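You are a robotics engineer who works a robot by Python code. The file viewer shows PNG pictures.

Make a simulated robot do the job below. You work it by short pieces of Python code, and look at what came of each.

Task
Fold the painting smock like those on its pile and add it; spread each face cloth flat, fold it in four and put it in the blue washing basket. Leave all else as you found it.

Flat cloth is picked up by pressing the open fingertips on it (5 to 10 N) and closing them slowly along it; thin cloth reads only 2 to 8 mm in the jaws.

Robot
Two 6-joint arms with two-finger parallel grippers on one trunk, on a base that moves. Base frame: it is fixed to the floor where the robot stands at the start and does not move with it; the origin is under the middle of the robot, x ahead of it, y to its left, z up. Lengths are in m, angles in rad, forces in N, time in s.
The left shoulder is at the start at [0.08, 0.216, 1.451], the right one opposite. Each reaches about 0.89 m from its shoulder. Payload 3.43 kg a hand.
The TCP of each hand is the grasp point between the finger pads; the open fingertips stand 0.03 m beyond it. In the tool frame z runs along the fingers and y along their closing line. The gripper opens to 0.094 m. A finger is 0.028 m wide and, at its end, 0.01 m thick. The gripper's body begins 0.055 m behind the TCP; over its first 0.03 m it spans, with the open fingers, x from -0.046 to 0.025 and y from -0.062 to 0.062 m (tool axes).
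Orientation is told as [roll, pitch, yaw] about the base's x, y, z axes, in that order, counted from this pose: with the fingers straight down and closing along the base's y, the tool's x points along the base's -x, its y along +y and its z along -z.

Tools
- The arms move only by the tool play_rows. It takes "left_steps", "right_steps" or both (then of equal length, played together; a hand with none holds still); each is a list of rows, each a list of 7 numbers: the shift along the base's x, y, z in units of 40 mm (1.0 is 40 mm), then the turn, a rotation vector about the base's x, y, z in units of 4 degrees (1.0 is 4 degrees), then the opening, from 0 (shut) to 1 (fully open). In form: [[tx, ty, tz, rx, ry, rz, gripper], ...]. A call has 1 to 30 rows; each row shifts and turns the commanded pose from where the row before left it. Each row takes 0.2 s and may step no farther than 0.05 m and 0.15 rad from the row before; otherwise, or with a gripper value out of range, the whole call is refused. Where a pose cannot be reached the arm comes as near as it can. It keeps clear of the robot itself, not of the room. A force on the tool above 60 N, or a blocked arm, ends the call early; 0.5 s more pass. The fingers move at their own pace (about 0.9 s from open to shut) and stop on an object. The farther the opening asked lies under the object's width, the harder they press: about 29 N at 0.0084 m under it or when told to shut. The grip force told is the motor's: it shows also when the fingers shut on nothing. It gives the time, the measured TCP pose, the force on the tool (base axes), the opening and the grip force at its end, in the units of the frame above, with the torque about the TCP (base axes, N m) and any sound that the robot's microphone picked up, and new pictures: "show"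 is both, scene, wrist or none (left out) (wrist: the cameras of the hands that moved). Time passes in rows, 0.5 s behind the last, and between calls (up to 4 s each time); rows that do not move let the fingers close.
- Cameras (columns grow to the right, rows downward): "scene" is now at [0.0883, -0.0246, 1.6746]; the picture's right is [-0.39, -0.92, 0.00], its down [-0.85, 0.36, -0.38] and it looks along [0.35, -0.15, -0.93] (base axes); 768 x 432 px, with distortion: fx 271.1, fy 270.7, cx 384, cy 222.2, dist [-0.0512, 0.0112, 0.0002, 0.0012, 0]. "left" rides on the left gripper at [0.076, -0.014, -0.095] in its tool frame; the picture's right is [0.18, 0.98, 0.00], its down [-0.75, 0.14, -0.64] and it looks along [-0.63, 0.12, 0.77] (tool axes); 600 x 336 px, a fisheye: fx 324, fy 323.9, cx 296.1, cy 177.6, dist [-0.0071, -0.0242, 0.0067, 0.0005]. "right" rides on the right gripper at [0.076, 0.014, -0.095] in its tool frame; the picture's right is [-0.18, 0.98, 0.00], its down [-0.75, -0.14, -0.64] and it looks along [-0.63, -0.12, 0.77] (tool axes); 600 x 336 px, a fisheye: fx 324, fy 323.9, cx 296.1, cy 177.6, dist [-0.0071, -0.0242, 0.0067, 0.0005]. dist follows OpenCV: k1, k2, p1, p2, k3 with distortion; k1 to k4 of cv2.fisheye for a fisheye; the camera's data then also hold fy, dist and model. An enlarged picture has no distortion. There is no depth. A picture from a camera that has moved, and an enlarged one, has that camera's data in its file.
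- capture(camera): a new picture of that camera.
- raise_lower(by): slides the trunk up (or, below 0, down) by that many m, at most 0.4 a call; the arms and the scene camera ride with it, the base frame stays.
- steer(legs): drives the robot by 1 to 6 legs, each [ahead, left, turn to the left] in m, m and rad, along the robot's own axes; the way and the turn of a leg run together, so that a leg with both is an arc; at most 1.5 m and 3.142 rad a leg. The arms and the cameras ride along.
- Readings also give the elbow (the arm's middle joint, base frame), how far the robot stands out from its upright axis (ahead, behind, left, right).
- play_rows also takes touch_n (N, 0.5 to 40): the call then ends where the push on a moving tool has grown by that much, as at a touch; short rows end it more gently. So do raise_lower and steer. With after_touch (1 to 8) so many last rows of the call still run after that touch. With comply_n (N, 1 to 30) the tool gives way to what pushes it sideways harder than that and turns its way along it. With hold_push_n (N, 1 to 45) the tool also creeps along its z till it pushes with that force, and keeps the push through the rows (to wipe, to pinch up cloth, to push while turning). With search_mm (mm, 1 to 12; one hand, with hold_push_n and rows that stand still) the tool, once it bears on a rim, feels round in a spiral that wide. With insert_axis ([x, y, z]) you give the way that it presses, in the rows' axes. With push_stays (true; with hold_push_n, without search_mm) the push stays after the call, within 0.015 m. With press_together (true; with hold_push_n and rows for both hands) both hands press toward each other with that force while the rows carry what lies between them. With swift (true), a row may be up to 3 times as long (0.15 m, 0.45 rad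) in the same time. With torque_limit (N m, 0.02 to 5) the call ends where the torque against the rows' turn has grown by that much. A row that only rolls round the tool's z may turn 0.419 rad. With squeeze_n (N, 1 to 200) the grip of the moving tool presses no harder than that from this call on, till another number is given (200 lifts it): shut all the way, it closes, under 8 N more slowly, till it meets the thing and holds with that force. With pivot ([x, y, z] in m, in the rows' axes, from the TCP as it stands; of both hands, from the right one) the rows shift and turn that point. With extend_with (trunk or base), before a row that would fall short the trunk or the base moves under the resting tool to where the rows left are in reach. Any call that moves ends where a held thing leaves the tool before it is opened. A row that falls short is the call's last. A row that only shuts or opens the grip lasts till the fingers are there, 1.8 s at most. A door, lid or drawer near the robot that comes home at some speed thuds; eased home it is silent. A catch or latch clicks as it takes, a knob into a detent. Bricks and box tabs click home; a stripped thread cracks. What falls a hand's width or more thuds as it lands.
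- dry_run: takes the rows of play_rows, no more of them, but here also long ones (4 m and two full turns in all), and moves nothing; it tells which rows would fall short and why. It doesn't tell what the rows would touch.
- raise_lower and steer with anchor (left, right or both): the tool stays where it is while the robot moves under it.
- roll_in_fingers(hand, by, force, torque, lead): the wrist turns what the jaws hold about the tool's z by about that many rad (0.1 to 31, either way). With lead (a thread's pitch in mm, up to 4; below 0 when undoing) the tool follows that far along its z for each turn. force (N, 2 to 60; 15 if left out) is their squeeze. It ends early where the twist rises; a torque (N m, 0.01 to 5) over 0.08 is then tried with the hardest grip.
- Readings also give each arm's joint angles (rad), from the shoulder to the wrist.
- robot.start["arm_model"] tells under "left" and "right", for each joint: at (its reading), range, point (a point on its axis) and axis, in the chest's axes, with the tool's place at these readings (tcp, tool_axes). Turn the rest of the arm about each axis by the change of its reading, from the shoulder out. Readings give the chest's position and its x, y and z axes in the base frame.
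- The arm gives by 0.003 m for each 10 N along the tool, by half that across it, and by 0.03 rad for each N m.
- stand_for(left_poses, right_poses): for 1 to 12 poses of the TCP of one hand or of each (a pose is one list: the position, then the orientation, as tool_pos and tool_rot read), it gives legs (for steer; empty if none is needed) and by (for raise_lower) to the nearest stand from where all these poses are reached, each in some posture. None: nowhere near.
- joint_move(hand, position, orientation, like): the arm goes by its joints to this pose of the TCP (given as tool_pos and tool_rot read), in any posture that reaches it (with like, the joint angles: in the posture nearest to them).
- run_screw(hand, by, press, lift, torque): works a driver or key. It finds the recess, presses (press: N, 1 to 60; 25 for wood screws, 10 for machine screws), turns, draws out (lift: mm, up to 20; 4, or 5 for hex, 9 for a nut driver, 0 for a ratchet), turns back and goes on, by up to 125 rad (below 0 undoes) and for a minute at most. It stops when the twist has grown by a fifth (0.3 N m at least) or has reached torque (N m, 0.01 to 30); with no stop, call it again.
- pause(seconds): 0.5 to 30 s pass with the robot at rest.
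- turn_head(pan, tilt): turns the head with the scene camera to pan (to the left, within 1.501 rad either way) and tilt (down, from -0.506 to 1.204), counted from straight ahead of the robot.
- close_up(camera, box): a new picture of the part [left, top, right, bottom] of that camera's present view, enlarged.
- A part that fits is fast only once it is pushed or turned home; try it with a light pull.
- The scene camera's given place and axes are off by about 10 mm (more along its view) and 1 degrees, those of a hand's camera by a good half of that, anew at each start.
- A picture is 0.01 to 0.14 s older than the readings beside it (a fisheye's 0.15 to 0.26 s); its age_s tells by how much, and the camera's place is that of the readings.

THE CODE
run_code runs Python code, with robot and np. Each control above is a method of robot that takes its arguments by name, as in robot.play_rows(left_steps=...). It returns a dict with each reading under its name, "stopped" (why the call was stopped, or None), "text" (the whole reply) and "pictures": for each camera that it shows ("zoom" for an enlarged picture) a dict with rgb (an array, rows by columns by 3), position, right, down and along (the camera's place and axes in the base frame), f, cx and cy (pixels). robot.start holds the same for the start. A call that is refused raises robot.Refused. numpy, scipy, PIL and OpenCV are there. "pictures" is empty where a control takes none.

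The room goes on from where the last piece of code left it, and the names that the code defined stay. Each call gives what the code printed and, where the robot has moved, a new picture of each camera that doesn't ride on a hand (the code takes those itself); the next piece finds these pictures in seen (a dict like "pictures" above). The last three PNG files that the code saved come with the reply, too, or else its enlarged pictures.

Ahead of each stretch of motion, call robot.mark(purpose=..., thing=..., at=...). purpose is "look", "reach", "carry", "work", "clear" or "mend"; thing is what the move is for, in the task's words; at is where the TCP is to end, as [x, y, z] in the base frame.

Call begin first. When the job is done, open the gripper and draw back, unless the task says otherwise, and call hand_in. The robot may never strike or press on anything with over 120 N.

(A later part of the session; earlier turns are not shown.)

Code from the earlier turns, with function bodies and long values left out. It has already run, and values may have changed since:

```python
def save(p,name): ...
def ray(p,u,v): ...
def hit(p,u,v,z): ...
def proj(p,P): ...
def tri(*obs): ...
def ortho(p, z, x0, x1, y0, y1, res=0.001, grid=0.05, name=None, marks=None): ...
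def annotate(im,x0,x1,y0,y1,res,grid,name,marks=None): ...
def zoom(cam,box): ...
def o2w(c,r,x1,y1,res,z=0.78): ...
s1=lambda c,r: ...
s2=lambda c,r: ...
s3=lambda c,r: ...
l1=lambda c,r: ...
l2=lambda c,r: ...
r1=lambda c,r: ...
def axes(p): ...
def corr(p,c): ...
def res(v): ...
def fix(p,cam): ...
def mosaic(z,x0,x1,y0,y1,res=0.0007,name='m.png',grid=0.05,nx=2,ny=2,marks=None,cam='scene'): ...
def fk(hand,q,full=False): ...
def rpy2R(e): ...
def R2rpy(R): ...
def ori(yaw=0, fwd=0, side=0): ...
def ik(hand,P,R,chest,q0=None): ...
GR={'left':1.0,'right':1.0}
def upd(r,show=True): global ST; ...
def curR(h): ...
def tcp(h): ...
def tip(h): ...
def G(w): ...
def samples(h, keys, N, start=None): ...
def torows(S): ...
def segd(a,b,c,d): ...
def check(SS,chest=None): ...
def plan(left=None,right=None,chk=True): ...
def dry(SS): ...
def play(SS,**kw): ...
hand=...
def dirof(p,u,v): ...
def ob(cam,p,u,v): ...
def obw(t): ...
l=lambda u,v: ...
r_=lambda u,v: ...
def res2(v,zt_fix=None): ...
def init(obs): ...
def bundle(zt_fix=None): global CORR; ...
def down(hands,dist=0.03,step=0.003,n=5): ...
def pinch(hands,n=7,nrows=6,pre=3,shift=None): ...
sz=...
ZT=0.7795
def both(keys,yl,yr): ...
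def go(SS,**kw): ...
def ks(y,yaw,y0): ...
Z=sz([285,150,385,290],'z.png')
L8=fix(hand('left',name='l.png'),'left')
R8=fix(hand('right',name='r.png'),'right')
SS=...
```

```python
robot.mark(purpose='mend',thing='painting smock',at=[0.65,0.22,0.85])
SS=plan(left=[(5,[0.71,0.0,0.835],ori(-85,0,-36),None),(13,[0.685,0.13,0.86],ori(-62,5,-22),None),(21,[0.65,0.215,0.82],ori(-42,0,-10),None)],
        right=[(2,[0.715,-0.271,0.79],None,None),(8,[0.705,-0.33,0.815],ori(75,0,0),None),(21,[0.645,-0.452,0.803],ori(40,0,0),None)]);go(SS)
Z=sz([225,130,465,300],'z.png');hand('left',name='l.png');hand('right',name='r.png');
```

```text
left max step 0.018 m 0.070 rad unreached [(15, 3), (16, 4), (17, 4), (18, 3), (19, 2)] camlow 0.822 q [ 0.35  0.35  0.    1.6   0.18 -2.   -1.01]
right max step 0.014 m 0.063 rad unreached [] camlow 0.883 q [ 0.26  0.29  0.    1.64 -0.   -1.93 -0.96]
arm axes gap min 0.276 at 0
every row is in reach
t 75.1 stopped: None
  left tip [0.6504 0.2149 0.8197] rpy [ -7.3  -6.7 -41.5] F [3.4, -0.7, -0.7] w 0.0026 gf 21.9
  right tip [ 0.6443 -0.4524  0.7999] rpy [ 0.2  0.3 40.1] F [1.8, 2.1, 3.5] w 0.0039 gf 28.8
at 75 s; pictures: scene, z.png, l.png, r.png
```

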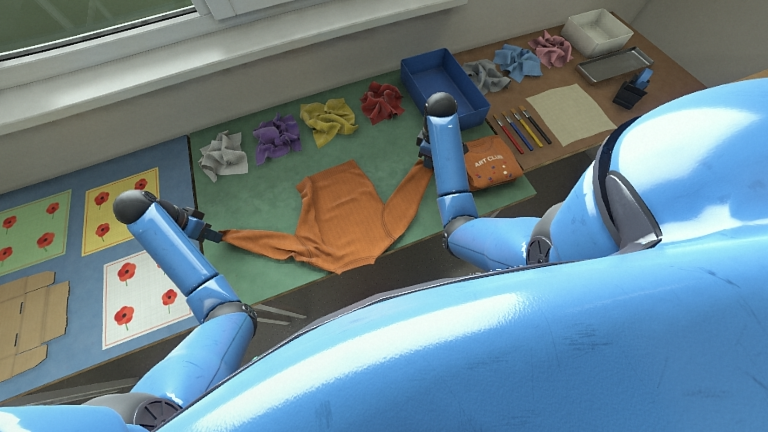

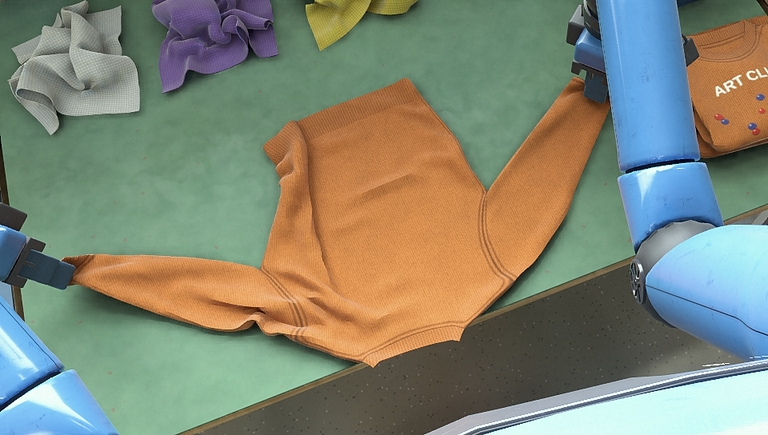

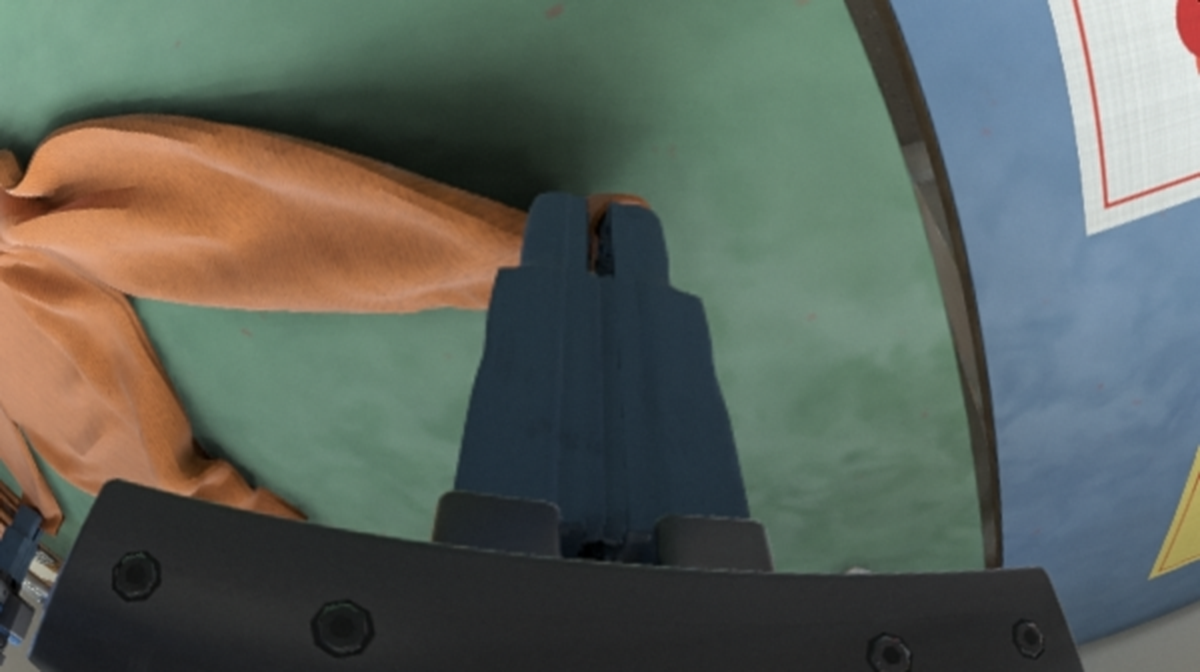

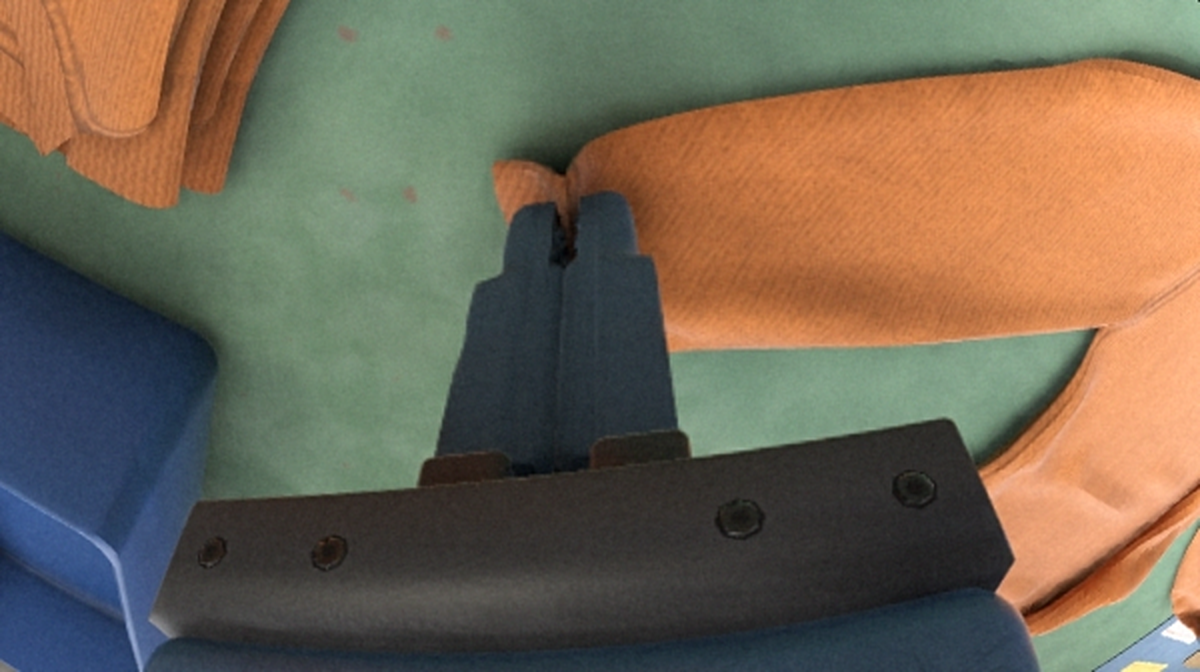

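```python
im,zz=mosaic(ZT+0.004,0.36,0.82,-0.52,0.28,0.0006,'m.png',grid=0.04,nx=1,ny=3,marks=[tip('left'),tip('right')])
```

```text
at 75 s; pictures: m.png
```

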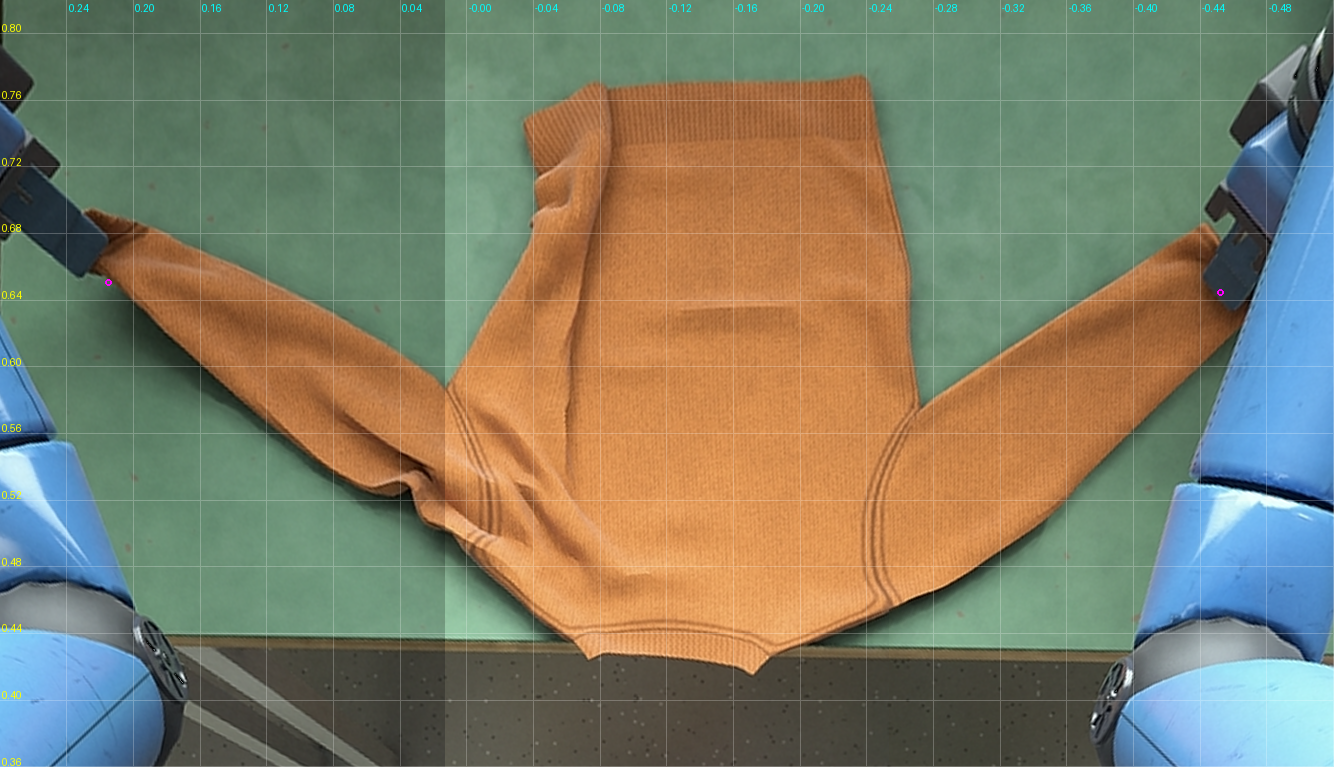

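```python
robot.mark(purpose='mend',thing='painting smock',at=[0.612,0.268,0.825])
SS=plan(left=[(8,[0.607,0.268,0.80],ori(-35,4,-10),None)]);go(SS)
im,zz=mosaic(ZT+0.004,0.36,0.82,-0.3,0.3,0.0006,'m.png',grid=0.04,nx=1,ny=2,marks=[tip('left')])
```

```text
left max step 0.013 m 0.024 rad unreached [] camlow 0.886 q [ 0.51  0.25  0.    1.68  0.2  -1.95 -1.05]
right max step 0.000 m 0.000 rad unreached [] camlow 0.900 q [ 0.26  0.29  0.    1.63 -0.   -1.93 -0.96]
arm axes gap min 0.522 at 0
every row is in reach
t 77.0 stopped: None
  left tip [0.6064 0.2678 0.8   ] rpy [ -6.   -9.1 -34.8] F [1.0, 0.2, 0.4] w 0.0026 gf 21.8
  right tip [ 0.6442 -0.4524  0.8   ] rpy [ 0.2  0.3 40.2] F [1.7, 2.1, 3.6] w 0.0039 gf 29.4
at 77 s; pictures: scene, m.png
```

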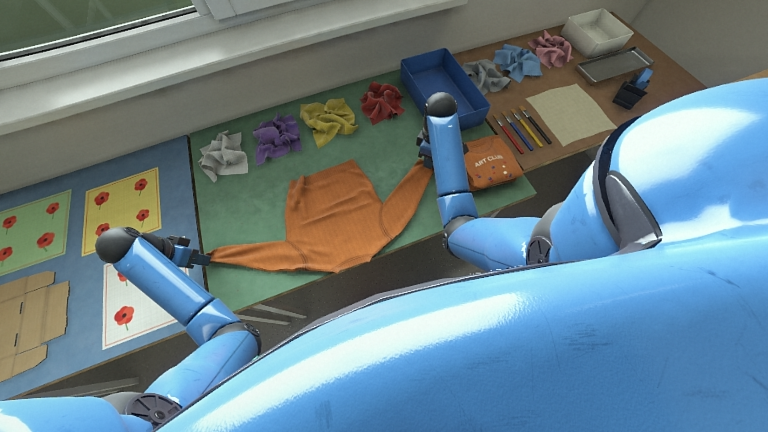

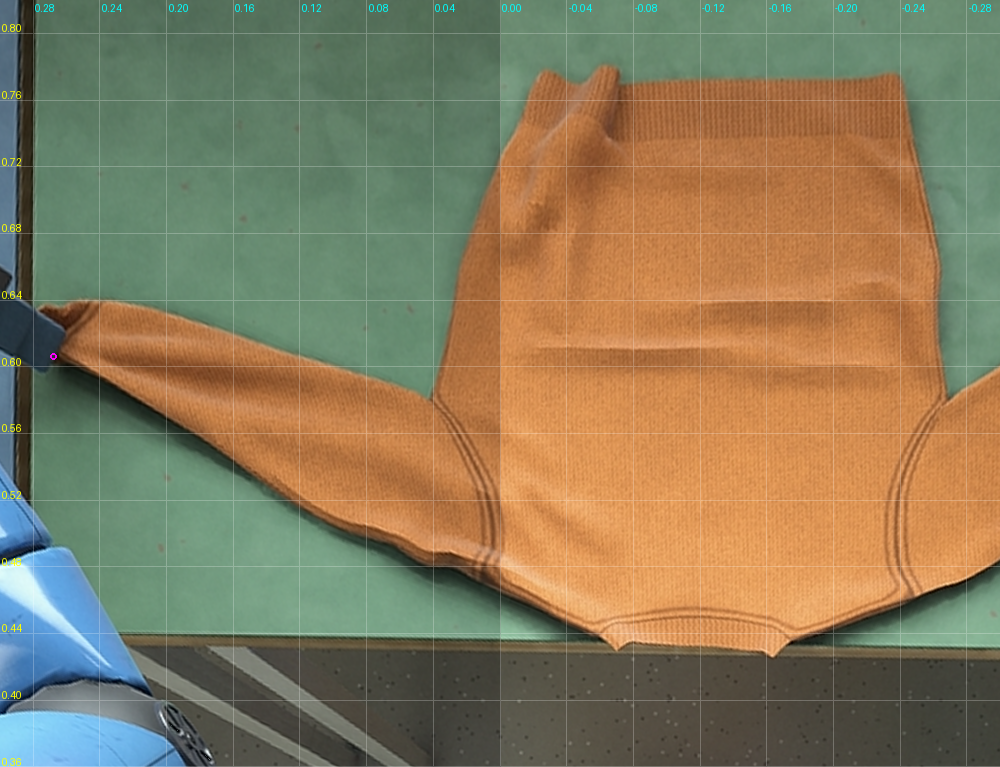

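```python
robot.mark(purpose='mend',thing='painting smock',at=[0.752,0.0,0.82])
SS=plan(left=[(3,[0.606,0.266,0.797],None,G(0.028)),(4,None,None,None),(8,[0.62,0.265,0.835],ori(-30,10,-8),None),(16,[0.73,0.06,0.84],ori(-5,3,0),None),(21,[0.752,-0.001,0.80],ori(0),None)]);go(SS)
L9=fix(hand('left',name='l.png'),'left')
ortho(L9,0.785,0.66,0.82,-0.12,0.08,0.00025,0.02,'ol.png',marks=[tip('left')+[0,0.014,0],tip('left')-[0,0.014,0]])
```

```text
left max step 0.040 m 0.073 rad unreached [] camlow 0.883 q [-0.18  0.58  0.    1.17  0.   -1.75  0.18]
right max step 0.000 m 0.000 rad unreached [] camlow 0.900 q [ 0.26  0.29  0.    1.63 -0.   -1.93 -0.97]
arm axes gap min 0.440 at 21
every row is in reach
t 82.6 stopped: None
  left tip [ 0.7523 -0.0012  0.8001] rpy [-0.2  0.1  0. ] F [0.2, 2.0, 0.3] w 0.0283 gf 0.0
  right tip [ 0.6443 -0.4524  0.8   ] rpy [ 0.2  0.3 40.2] F [1.8, 2.0, 3.6] w 0.0039 gf 28.8
at 83 s; pictures: scene, l.png, ol.png
```

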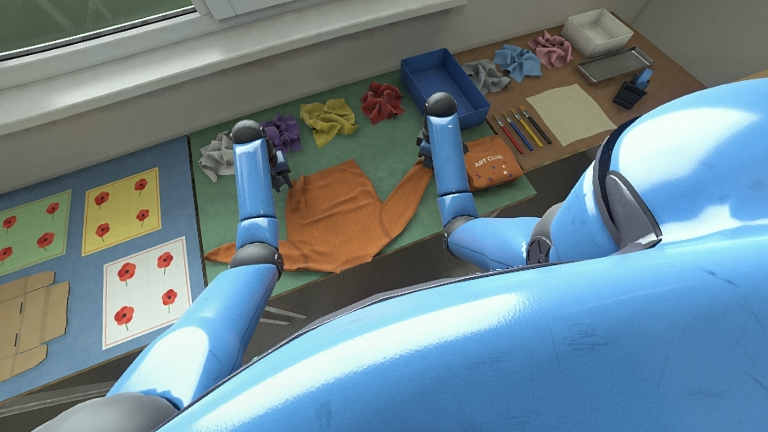

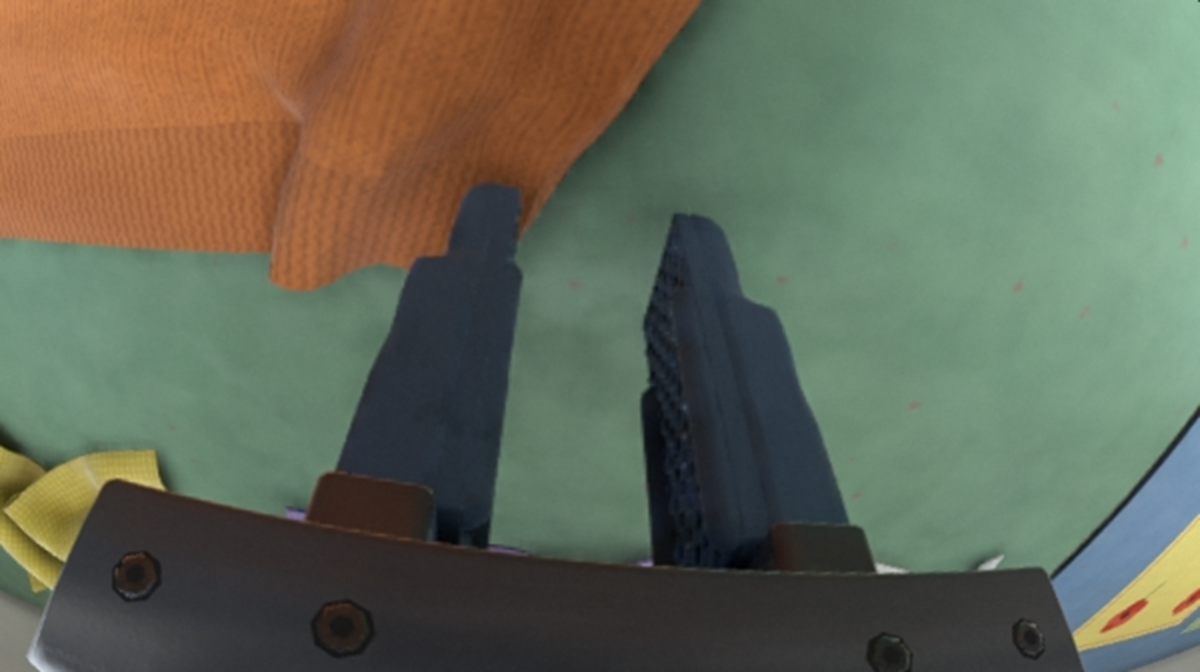

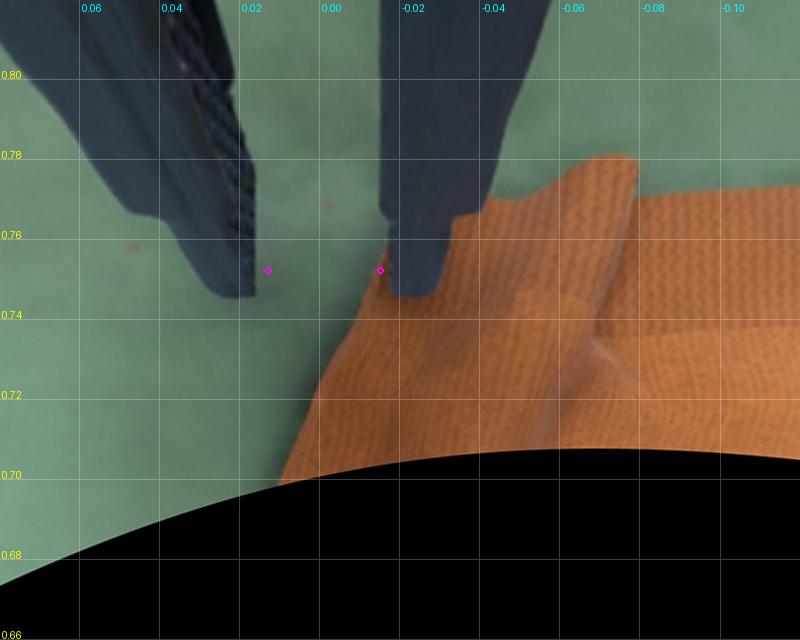

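```python
SS=plan(left=[(4,[0.752,-0.007,0.7835],None,None)],chk=False);play(SS)
g=GR['left']
r=upd(robot.play_rows(left_steps=[[0,0,0,0,0,0,g]]*2+[[0,0.034/6/0.04,0,0,0,0,g]]*6,hold_push_n=4))
robot.mark(purpose='reach',thing='painting smock',at=[0.748,-0.002,0.815])
SS=plan(left=[(2,tip('left')+[0,0,0.012],None,None),(6,[0.748,-0.002,0.795],None,None)],chk=False);play(SS)
L9=fix(hand('left',name='l.png'),'left')
ortho(L9,0.784,0.66,0.82,-0.12,0.08,0.00025,0.02,'ol.png',marks=[tip('left')+[0,0.014,0],tip('left')-[0,0.014,0]])
```

```text
t 83.9 stopped: None
  left tip [ 0.752  -0.0074  0.7833] rpy [-0.2  0.1  0. ] F [1.7, -0.1, 1.5] w 0.0283 gf 0.0
  right tip [ 0.6443 -0.4524  0.8   ] rpy [ 0.2  0.3 40.2] F [1.7, 2.0, 3.6] w 0.0039 gf 28.9
t 85.9 stopped: None
  left tip [0.7524 0.027  0.7823] rpy [-0.4  0.   0. ] F [-0.2, -2.9, 4.1] w 0.0286 gf 1.0
  right tip [ 0.6442 -0.4525  0.8   ] rpy [ 0.2  0.3 40.2] F [1.8, 1.9, 3.6] w 0.0039 gf 28.8
t 87.5 stopped: None
  left tip [ 0.7481 -0.002   0.7934] rpy [-0.2  0.1  0. ] F [0.3, 0.4, -0.9] w 0.0283 gf 0.1
  right tip [ 0.6444 -0.4525  0.7999] rpy [ 0.2  0.3 40.2] F [1.8, 1.9, 3.6] w 0.0039 gf 29.0
at 88 s; pictures: scene, l.png, ol.png
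```

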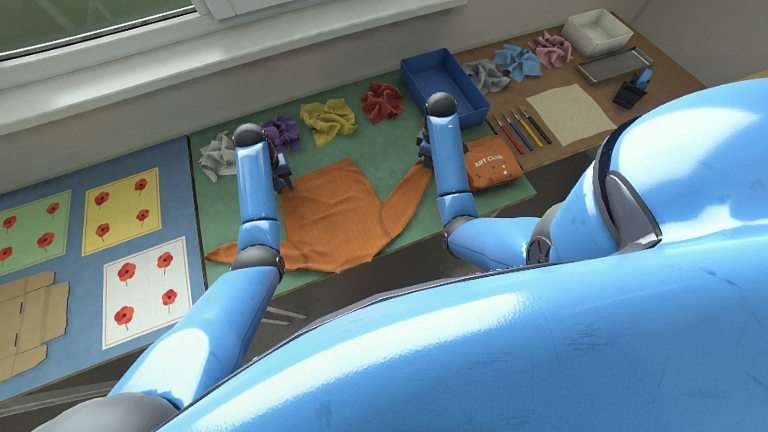

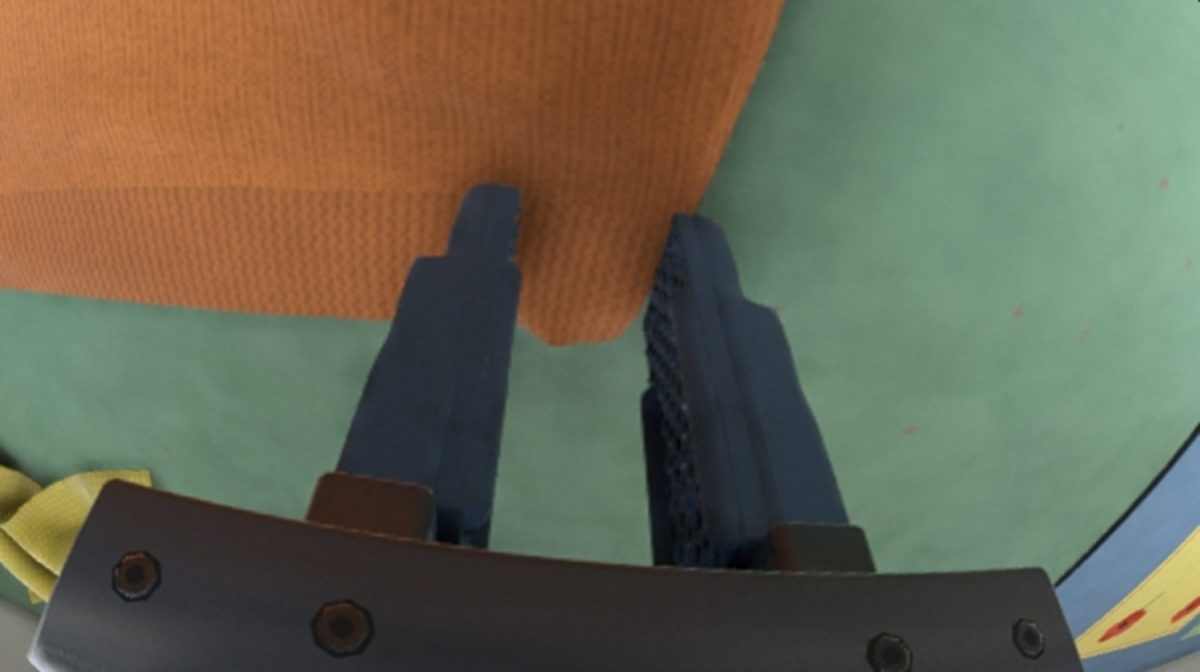

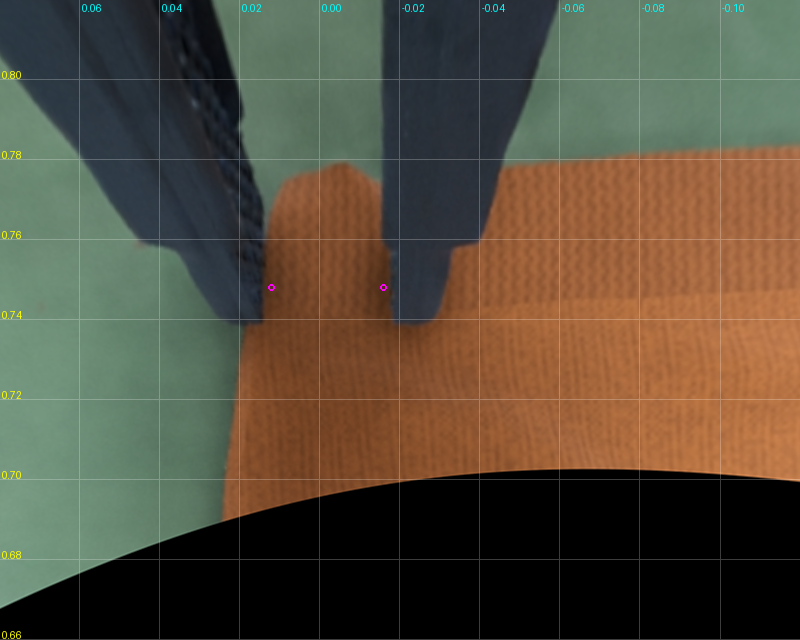

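```python
SS=plan(left=[(3,[0.748,-0.005,0.7835],None,None)],chk=False);play(SS)
robot.mark(purpose='work',thing='painting smock',at=[0.748,-0.11,0.823])
r=pinch(['left'],n=7,nrows=5,pre=2,shift={'left':[0,-0.012,0]})
SS=plan(left=[(1,tip('left')+[0,0,0.002],None,None),(4,[0.748,-0.026,0.803],None,None),(8,[0.748,-0.052,0.796],None,None)],chk=False);play(SS)
hand('left',name='l0.png')
```

```text
t 88.5 stopped: None
  left tip [ 0.7477 -0.0048  0.7834] rpy [-0.2  0.1  0. ] F [0.3, 0.2, 2.1] w 0.0283 gf 0.1
  right tip [ 0.6443 -0.4525  0.8   ] rpy [ 0.2  0.3 40.2] F [1.8, 1.9, 3.6] w 0.0039 gf 28.5
t 90.5 stopped: None
  left tip [ 0.7477 -0.0167  0.7825] rpy [ 0.  -0.2  0.2] F [-0.6, 0.8, 6.3] w 0.0039 gf 15.7
  right tip [ 0.6439 -0.4526  0.8001] rpy [ 0.2  0.3 40.2] F [1.7, 1.9, 3.6] w 0.0039 gf 28.8
t 92.6 stopped: None
  left tip [ 0.7482 -0.0522  0.7937] rpy [ 0.  -0.3  0.2] F [-0.9, -0.2, 0.5] w 0.0034 gf 29.3
  right tip [ 0.6444 -0.4524  0.8   ] rpy [ 0.2  0.3 40.2] F [1.8, 1.9, 3.6] w 0.0039 gf 29.0
at 93 s; pictures: scene, l0.png
```

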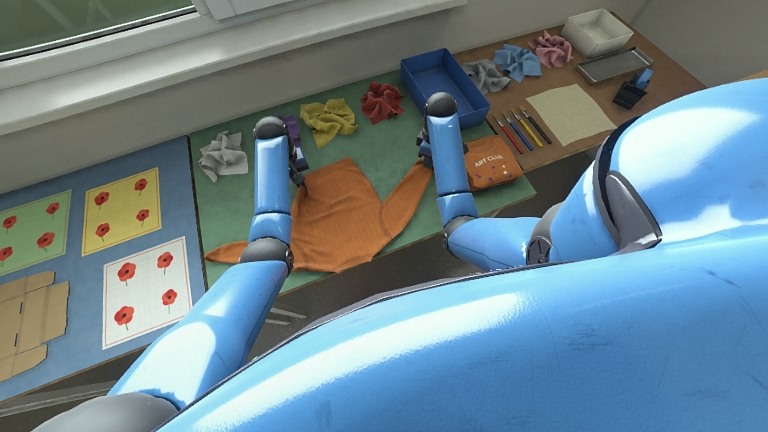

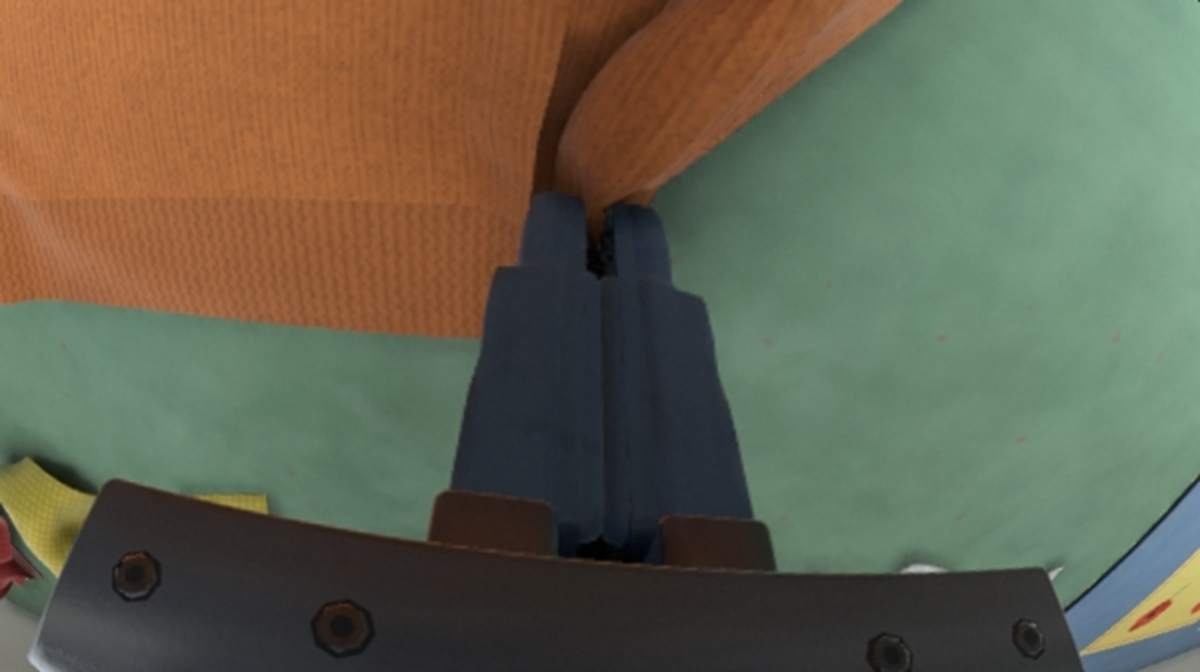

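```python
SS=plan(left=[(4,[0.748,-0.038,0.822],ori(0,0,10),None),(8,[0.748,-0.066,0.823],ori(0,0,28),None),(13,[0.748,-0.066,0.799],ori(0,0,35),None)]);go(SS)
hand('left',name='l.png');Z=sz([270,150,350,220],'z.png')
```

```text
left max step 0.012 m 0.093 rad unreached [] camlow 0.876 q [-0.51  1.01  0.    0.22 -0.53 -1.55  0.6 ]
right max step 0.000 m 0.000 rad unreached [] camlow 0.900 q [ 0.26  0.29  0.    1.63 -0.   -1.93 -0.97]
arm axes gap min 0.272 at 13
every row is in reach
t 95.6 stopped: None
  left tip [ 0.747  -0.066   0.8001] rpy [34.3  0.4  0.2] F [0.4, -0.6, 0.9] w 0.0034 gf 29.3
  right tip [ 0.6443 -0.4524  0.8   ] rpy [ 0.2  0.3 40.2] F [1.8, 1.8, 3.6] w 0.0039 gf 29.1
at 96 s; pictures: scene, l.png, z.png
```

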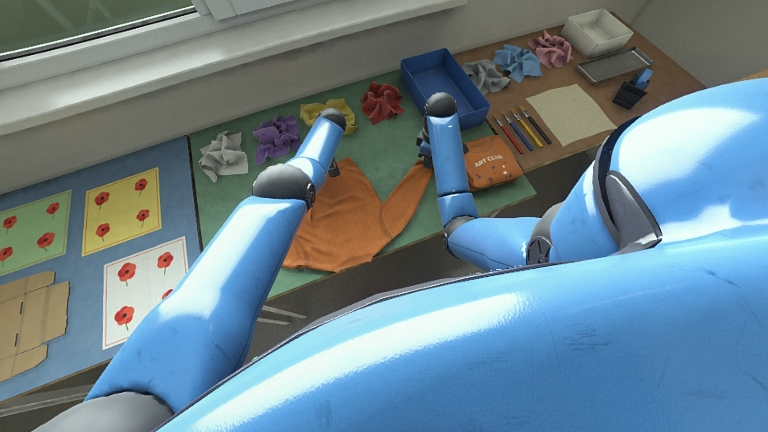

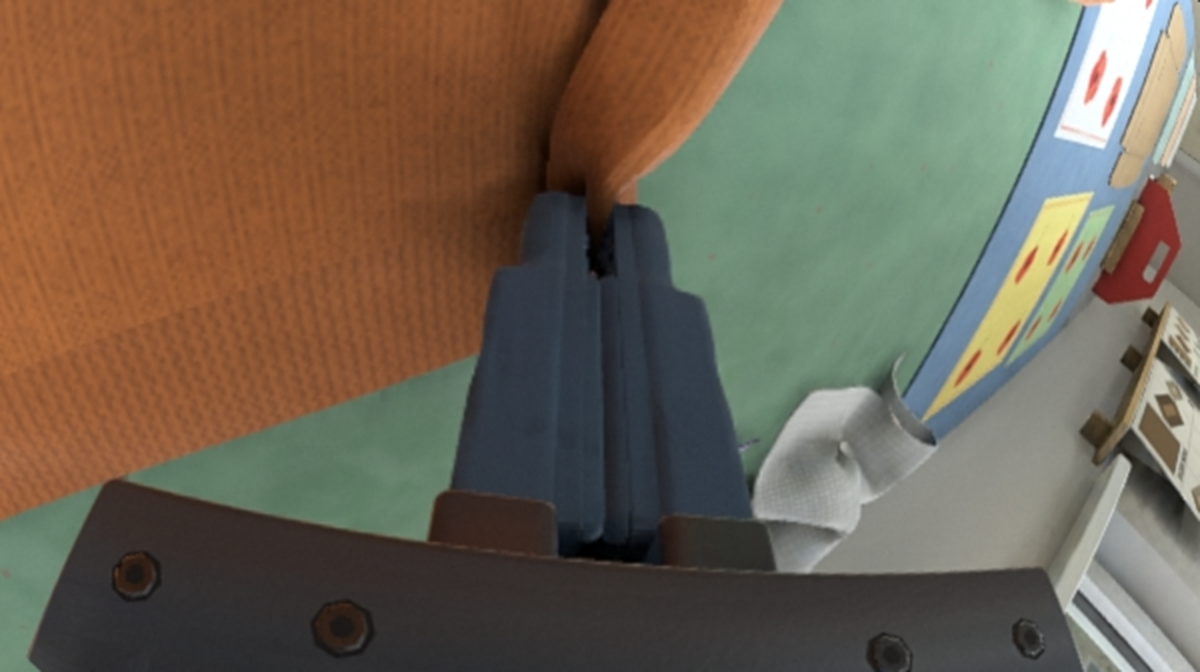

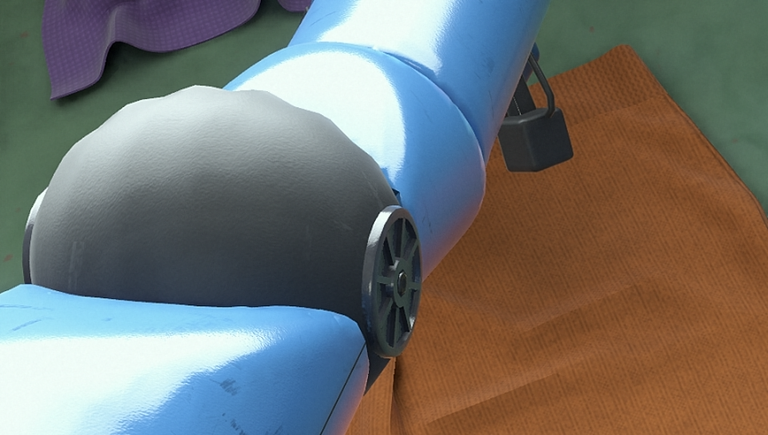

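```python
SS=plan(left=[(1,None,None,G(0.012)),(3,[0.747,-0.068,0.798],ori(0,1,28),None),(10,[0.747,-0.125,0.792],ori(0,6,2),None),(13,[0.75,-0.165,0.81],ori(0,12,-3),G(0.02))]);go(SS)
hand('left',name='l.png');Z=sz([270,150,370,240],'z.png')
```

```text
left max step 0.018 m 0.075 rad unreached [] camlow 0.879 q [-0.47  0.59  0.    1.18 -0.05 -1.55  0.47]
right max step 0.000 m 0.000 rad unreached [] camlow 0.900 q [ 0.26  0.29  0.    1.63 -0.   -1.93 -0.97]
arm axes gap min 0.274 at 0
every row is in reach
t 99.1 stopped: None
  left tip [ 0.7495 -0.1651  0.8099] rpy [ -2.5 -12.2   0.4] F [0.5, 0.2, 0.7] w 0.0203 gf 0.1
  right tip [ 0.6444 -0.4525  0.7999] rpy [ 0.2  0.3 40.2] F [1.9, 1.9, 1.2] w 0.0039 gf 28.6
at 99 s; pictures: scene, l.png, z.png
```

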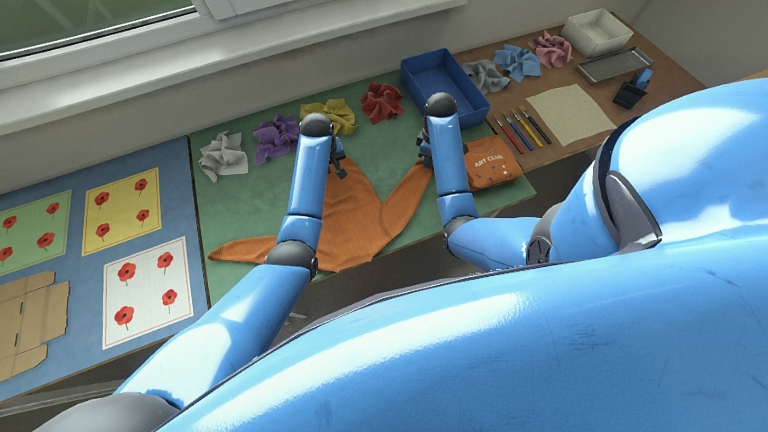

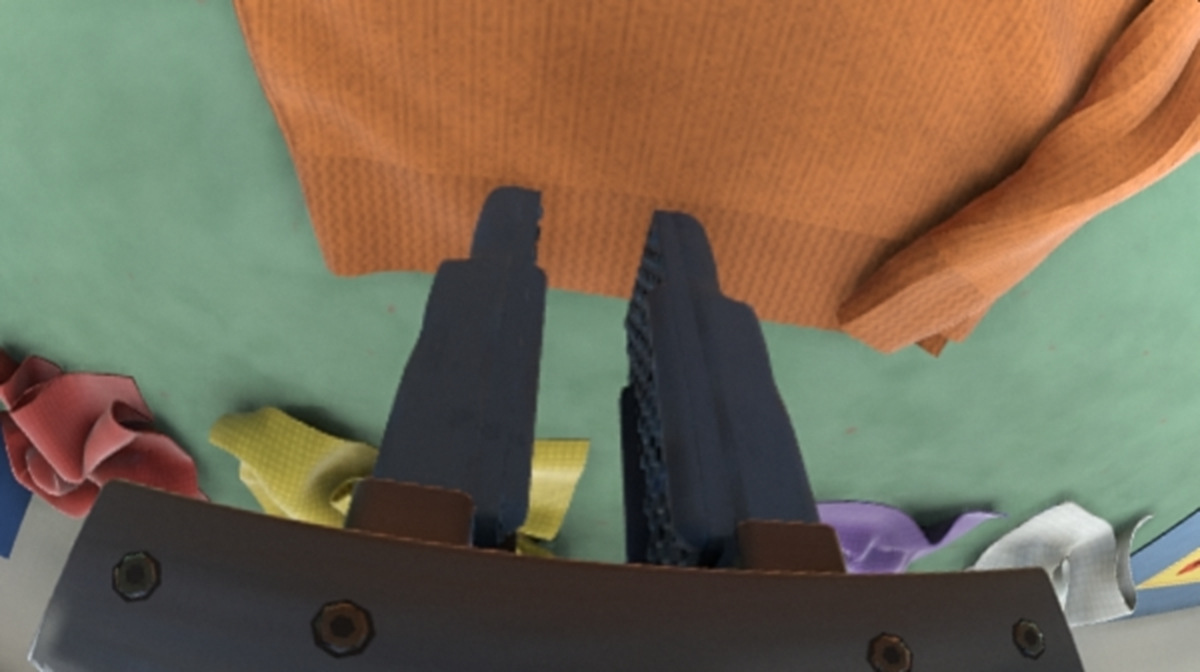

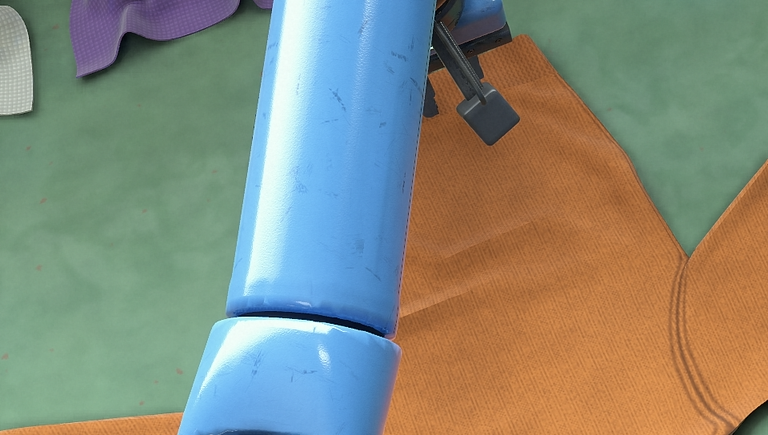

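```python
L9=fix(hand('left'),'left')
ortho(L9,0.786,0.62,0.82,-0.3,0.06,0.0003,0.02,'ol.png')
Z=sz([380,0,600,200],'z.png','left')
```

```text
at 99 s; pictures: ol.png, z.png
```

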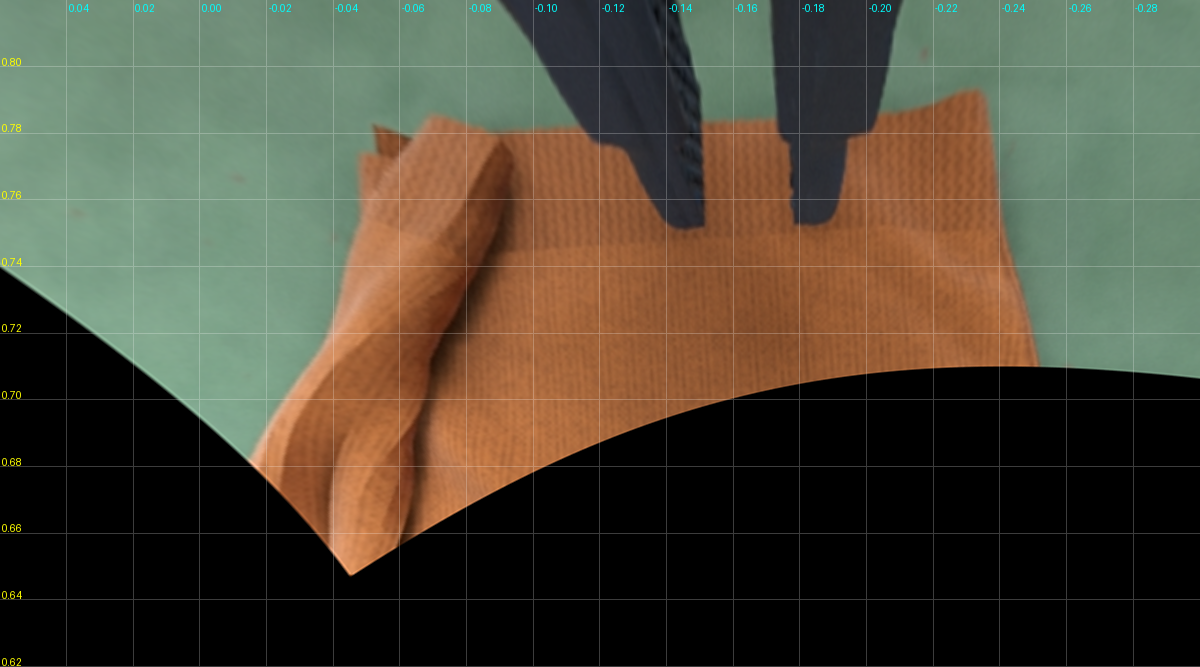

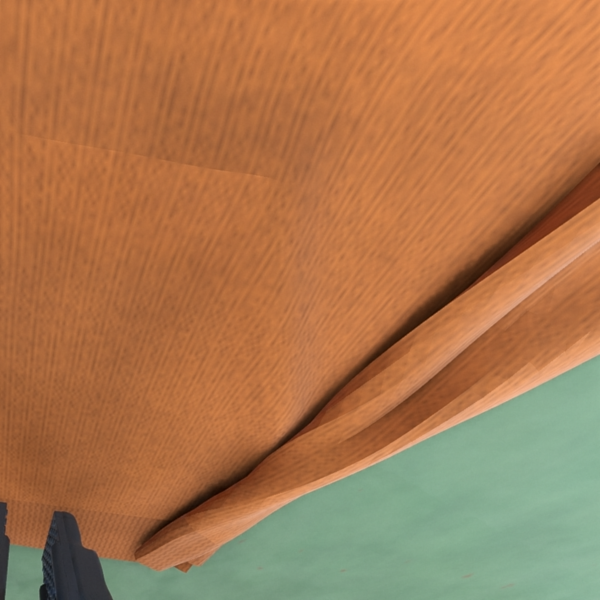

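```python
robot.mark(purpose='reach',thing='painting smock',at=[0.752,-0.22,0.815])
SS=plan(left=[(5,[0.754,-0.218,0.80],ori(0,6,0),G(0.028)),(8,[0.754,-0.22,0.785],ori(0,5,0),None)]);go(SS)
L9=fix(hand('left',name='l0.png'),'left')
robot.mark(purpose='work',thing='painting smock',at=[0.75,-0.11,0.823])
r=pinch(['left'],n=7,nrows=5,pre=2,shift={'left':[0,0.012,0]})
SS=plan(left=[(1,tip('left')+[0,0,0.002],None,None),(5,[0.754,-0.197,0.818],ori(0,5,-10),None),(9,[0.754,-0.172,0.82],ori(0,3,-28),None),(14,[0.754,-0.174,0.799],ori(0,0,-38),None)]);go(SS)
hand('left',name='l.png');Z=sz([300,140,400,230],'z.png')
```

```text
left max step 0.016 m 0.033 rad unreached [] camlow 0.878 q [-0.54  0.86  0.    0.61 -0.05 -1.39  0.55]
right max step 0.000 m 0.000 rad unreached [] camlow 0.900 q [ 0.26  0.29  0.    1.63 -0.   -1.93 -0.97]
arm axes gap min 0.248 at 8
every row is in reach
t 101.2 stopped: None
  left tip [ 0.7548 -0.2195  0.7857] rpy [-0.3 -5.1  0.1] F [-1.0, 1.5, 2.6] w 0.0268 gf 0.0
  right tip [ 0.6443 -0.4525  0.7999] rpy [ 0.2  0.3 40.2] F [2.0, 1.9, 1.1] w 0.0039 gf 28.8
t 103.1 stopped: None
  left tip [ 0.7556 -0.2091  0.7831] rpy [-0.3 -4.8  0.1] F [1.1, -1.6, 7.5] w 0.0023 gf 18.5
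  right tip [ 0.6437 -0.4526  0.8002] rpy [ 0.2  0.3 40.1] F [1.9, 1.9, 1.2] w 0.0039 gf 29.0
left max step 0.012 m 0.090 rad unreached [] camlow 0.873 q [-0.23  0.62  0.    0.94  0.65 -1.43  0.17]
right max step 0.000 m 0.000 rad unreached [] camlow 0.901 q [ 0.26  0.29  0.    1.63 -0.   -1.93 -0.96]
arm axes gap min 0.261 at 1
every row is in reach
t 106.4 stopped: None
  left tip [ 0.7534 -0.1726  0.795 ] rpy [-38.1   0.   -0.1] F [-0.3, 0.5, 0.9] w 0.0021 gf 17.8
  right tip [ 0.6444 -0.4525  0.7999] rpy [ 0.2  0.3 40.2] F [2.5, 1.9, 1.2] w 0.0039 gf 28.9
at 106 s; pictures: scene, l0.png, l.png, z.png
```

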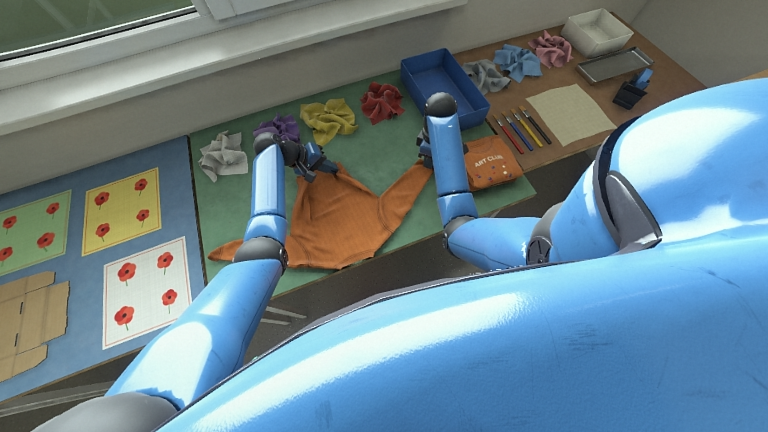

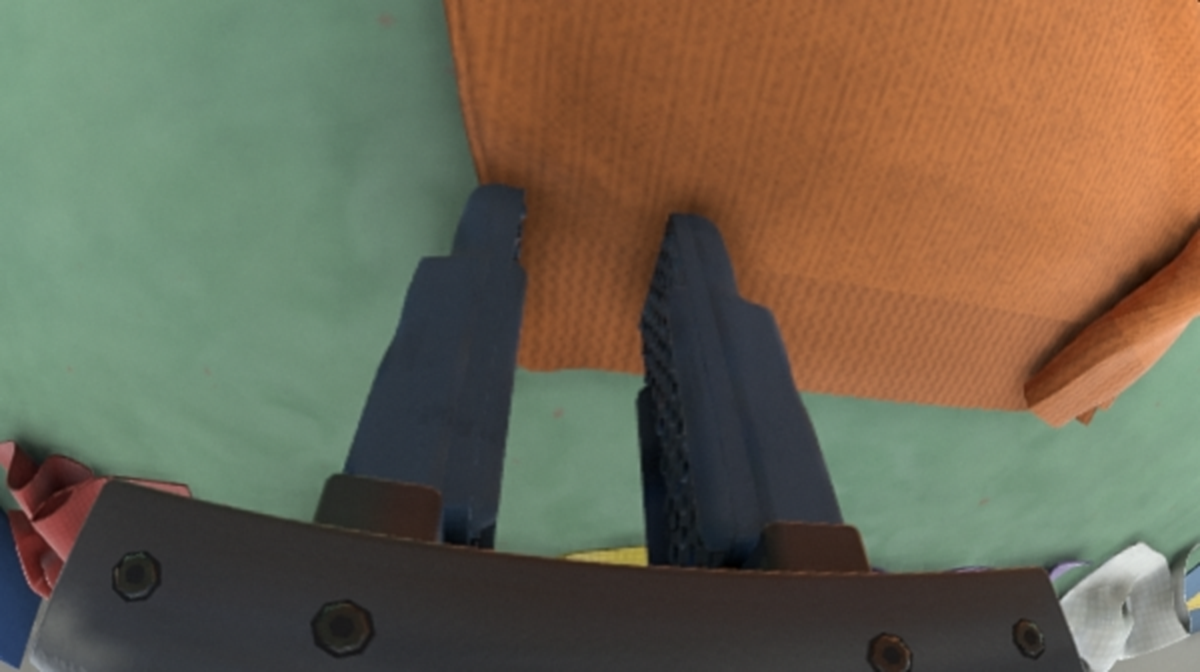

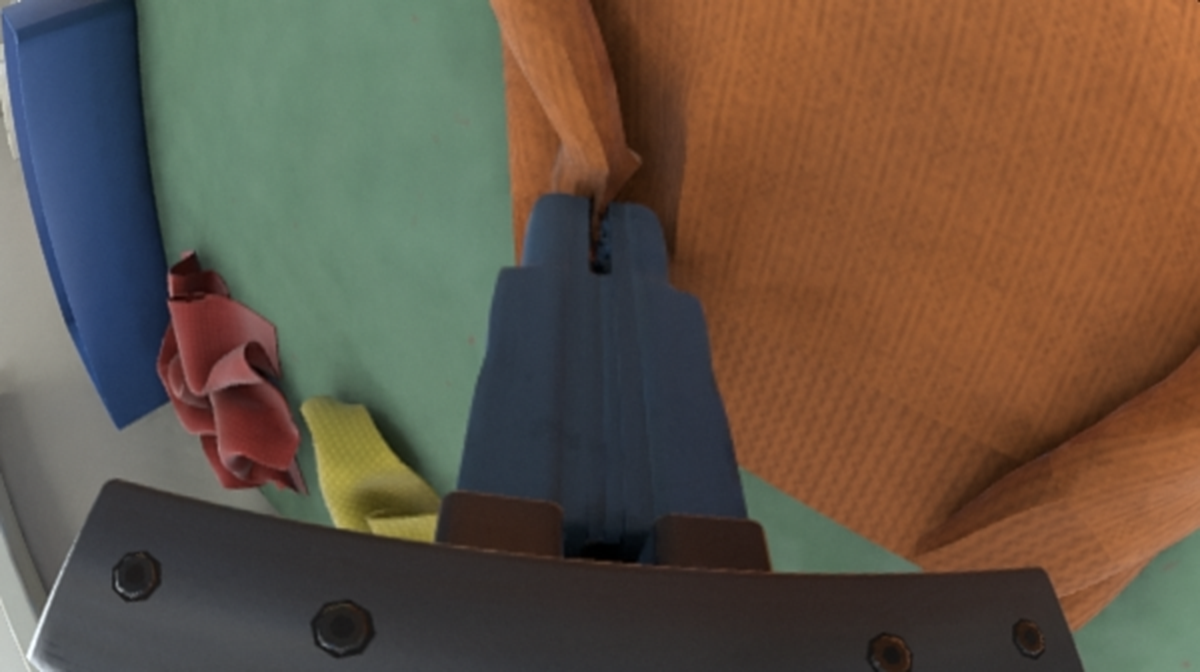

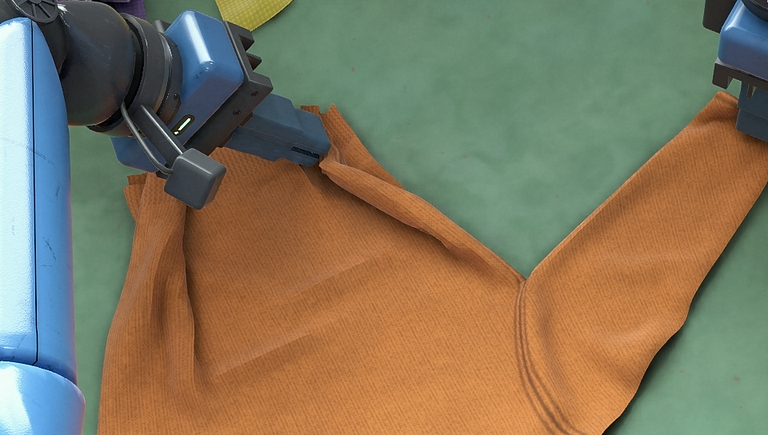

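```python
SS=plan(left=[(1,tip('left')+[0,0,0.003],None,G(0.012)),(3,[0.754,-0.168,0.799],ori(0,0,-32),None),(9,[0.754,-0.122,0.794],ori(0,0,-12),None),(13,[0.745,-0.09,0.835],ori(-3,5,-5),G(0.02)),(26,[0.60,0.23,0.85],ori(-25,14,0),G(0.035))]);go(SS)
im,zz=mosaic(ZT+0.004,0.38,0.84,-0.52,0.3,0.0006,'m.png',grid=0.04,nx=1,ny=3,marks=[tip('left'),tip('right')]);hand('left',name='l.png');
```

```text
left max step 0.038 m 0.067 rad unreached [] camlow 0.868 q [ 0.38  0.09  0.    2.04  0.1  -1.91 -0.78]
right max step 0.000 m 0.000 rad unreached [] camlow 0.900 q [ 0.26  0.29  0.    1.63 -0.   -1.93 -0.97]
arm axes gap min 0.347 at 3
every row is in reach
t 111.9 stopped: None
  left tip [0.6002 0.2304 0.8503] rpy [  6.2 -13.  -25.5] F [1.2, -2.5, 0.7] w 0.0341 gf 0.1
  right tip [ 0.6443 -0.4524  0.8   ] rpy [ 0.2  0.3 40.2] F [2.5, 1.9, 1.2] w 0.0039 gf 28.6
at 112 s; pictures: scene, m.png, l.png
```

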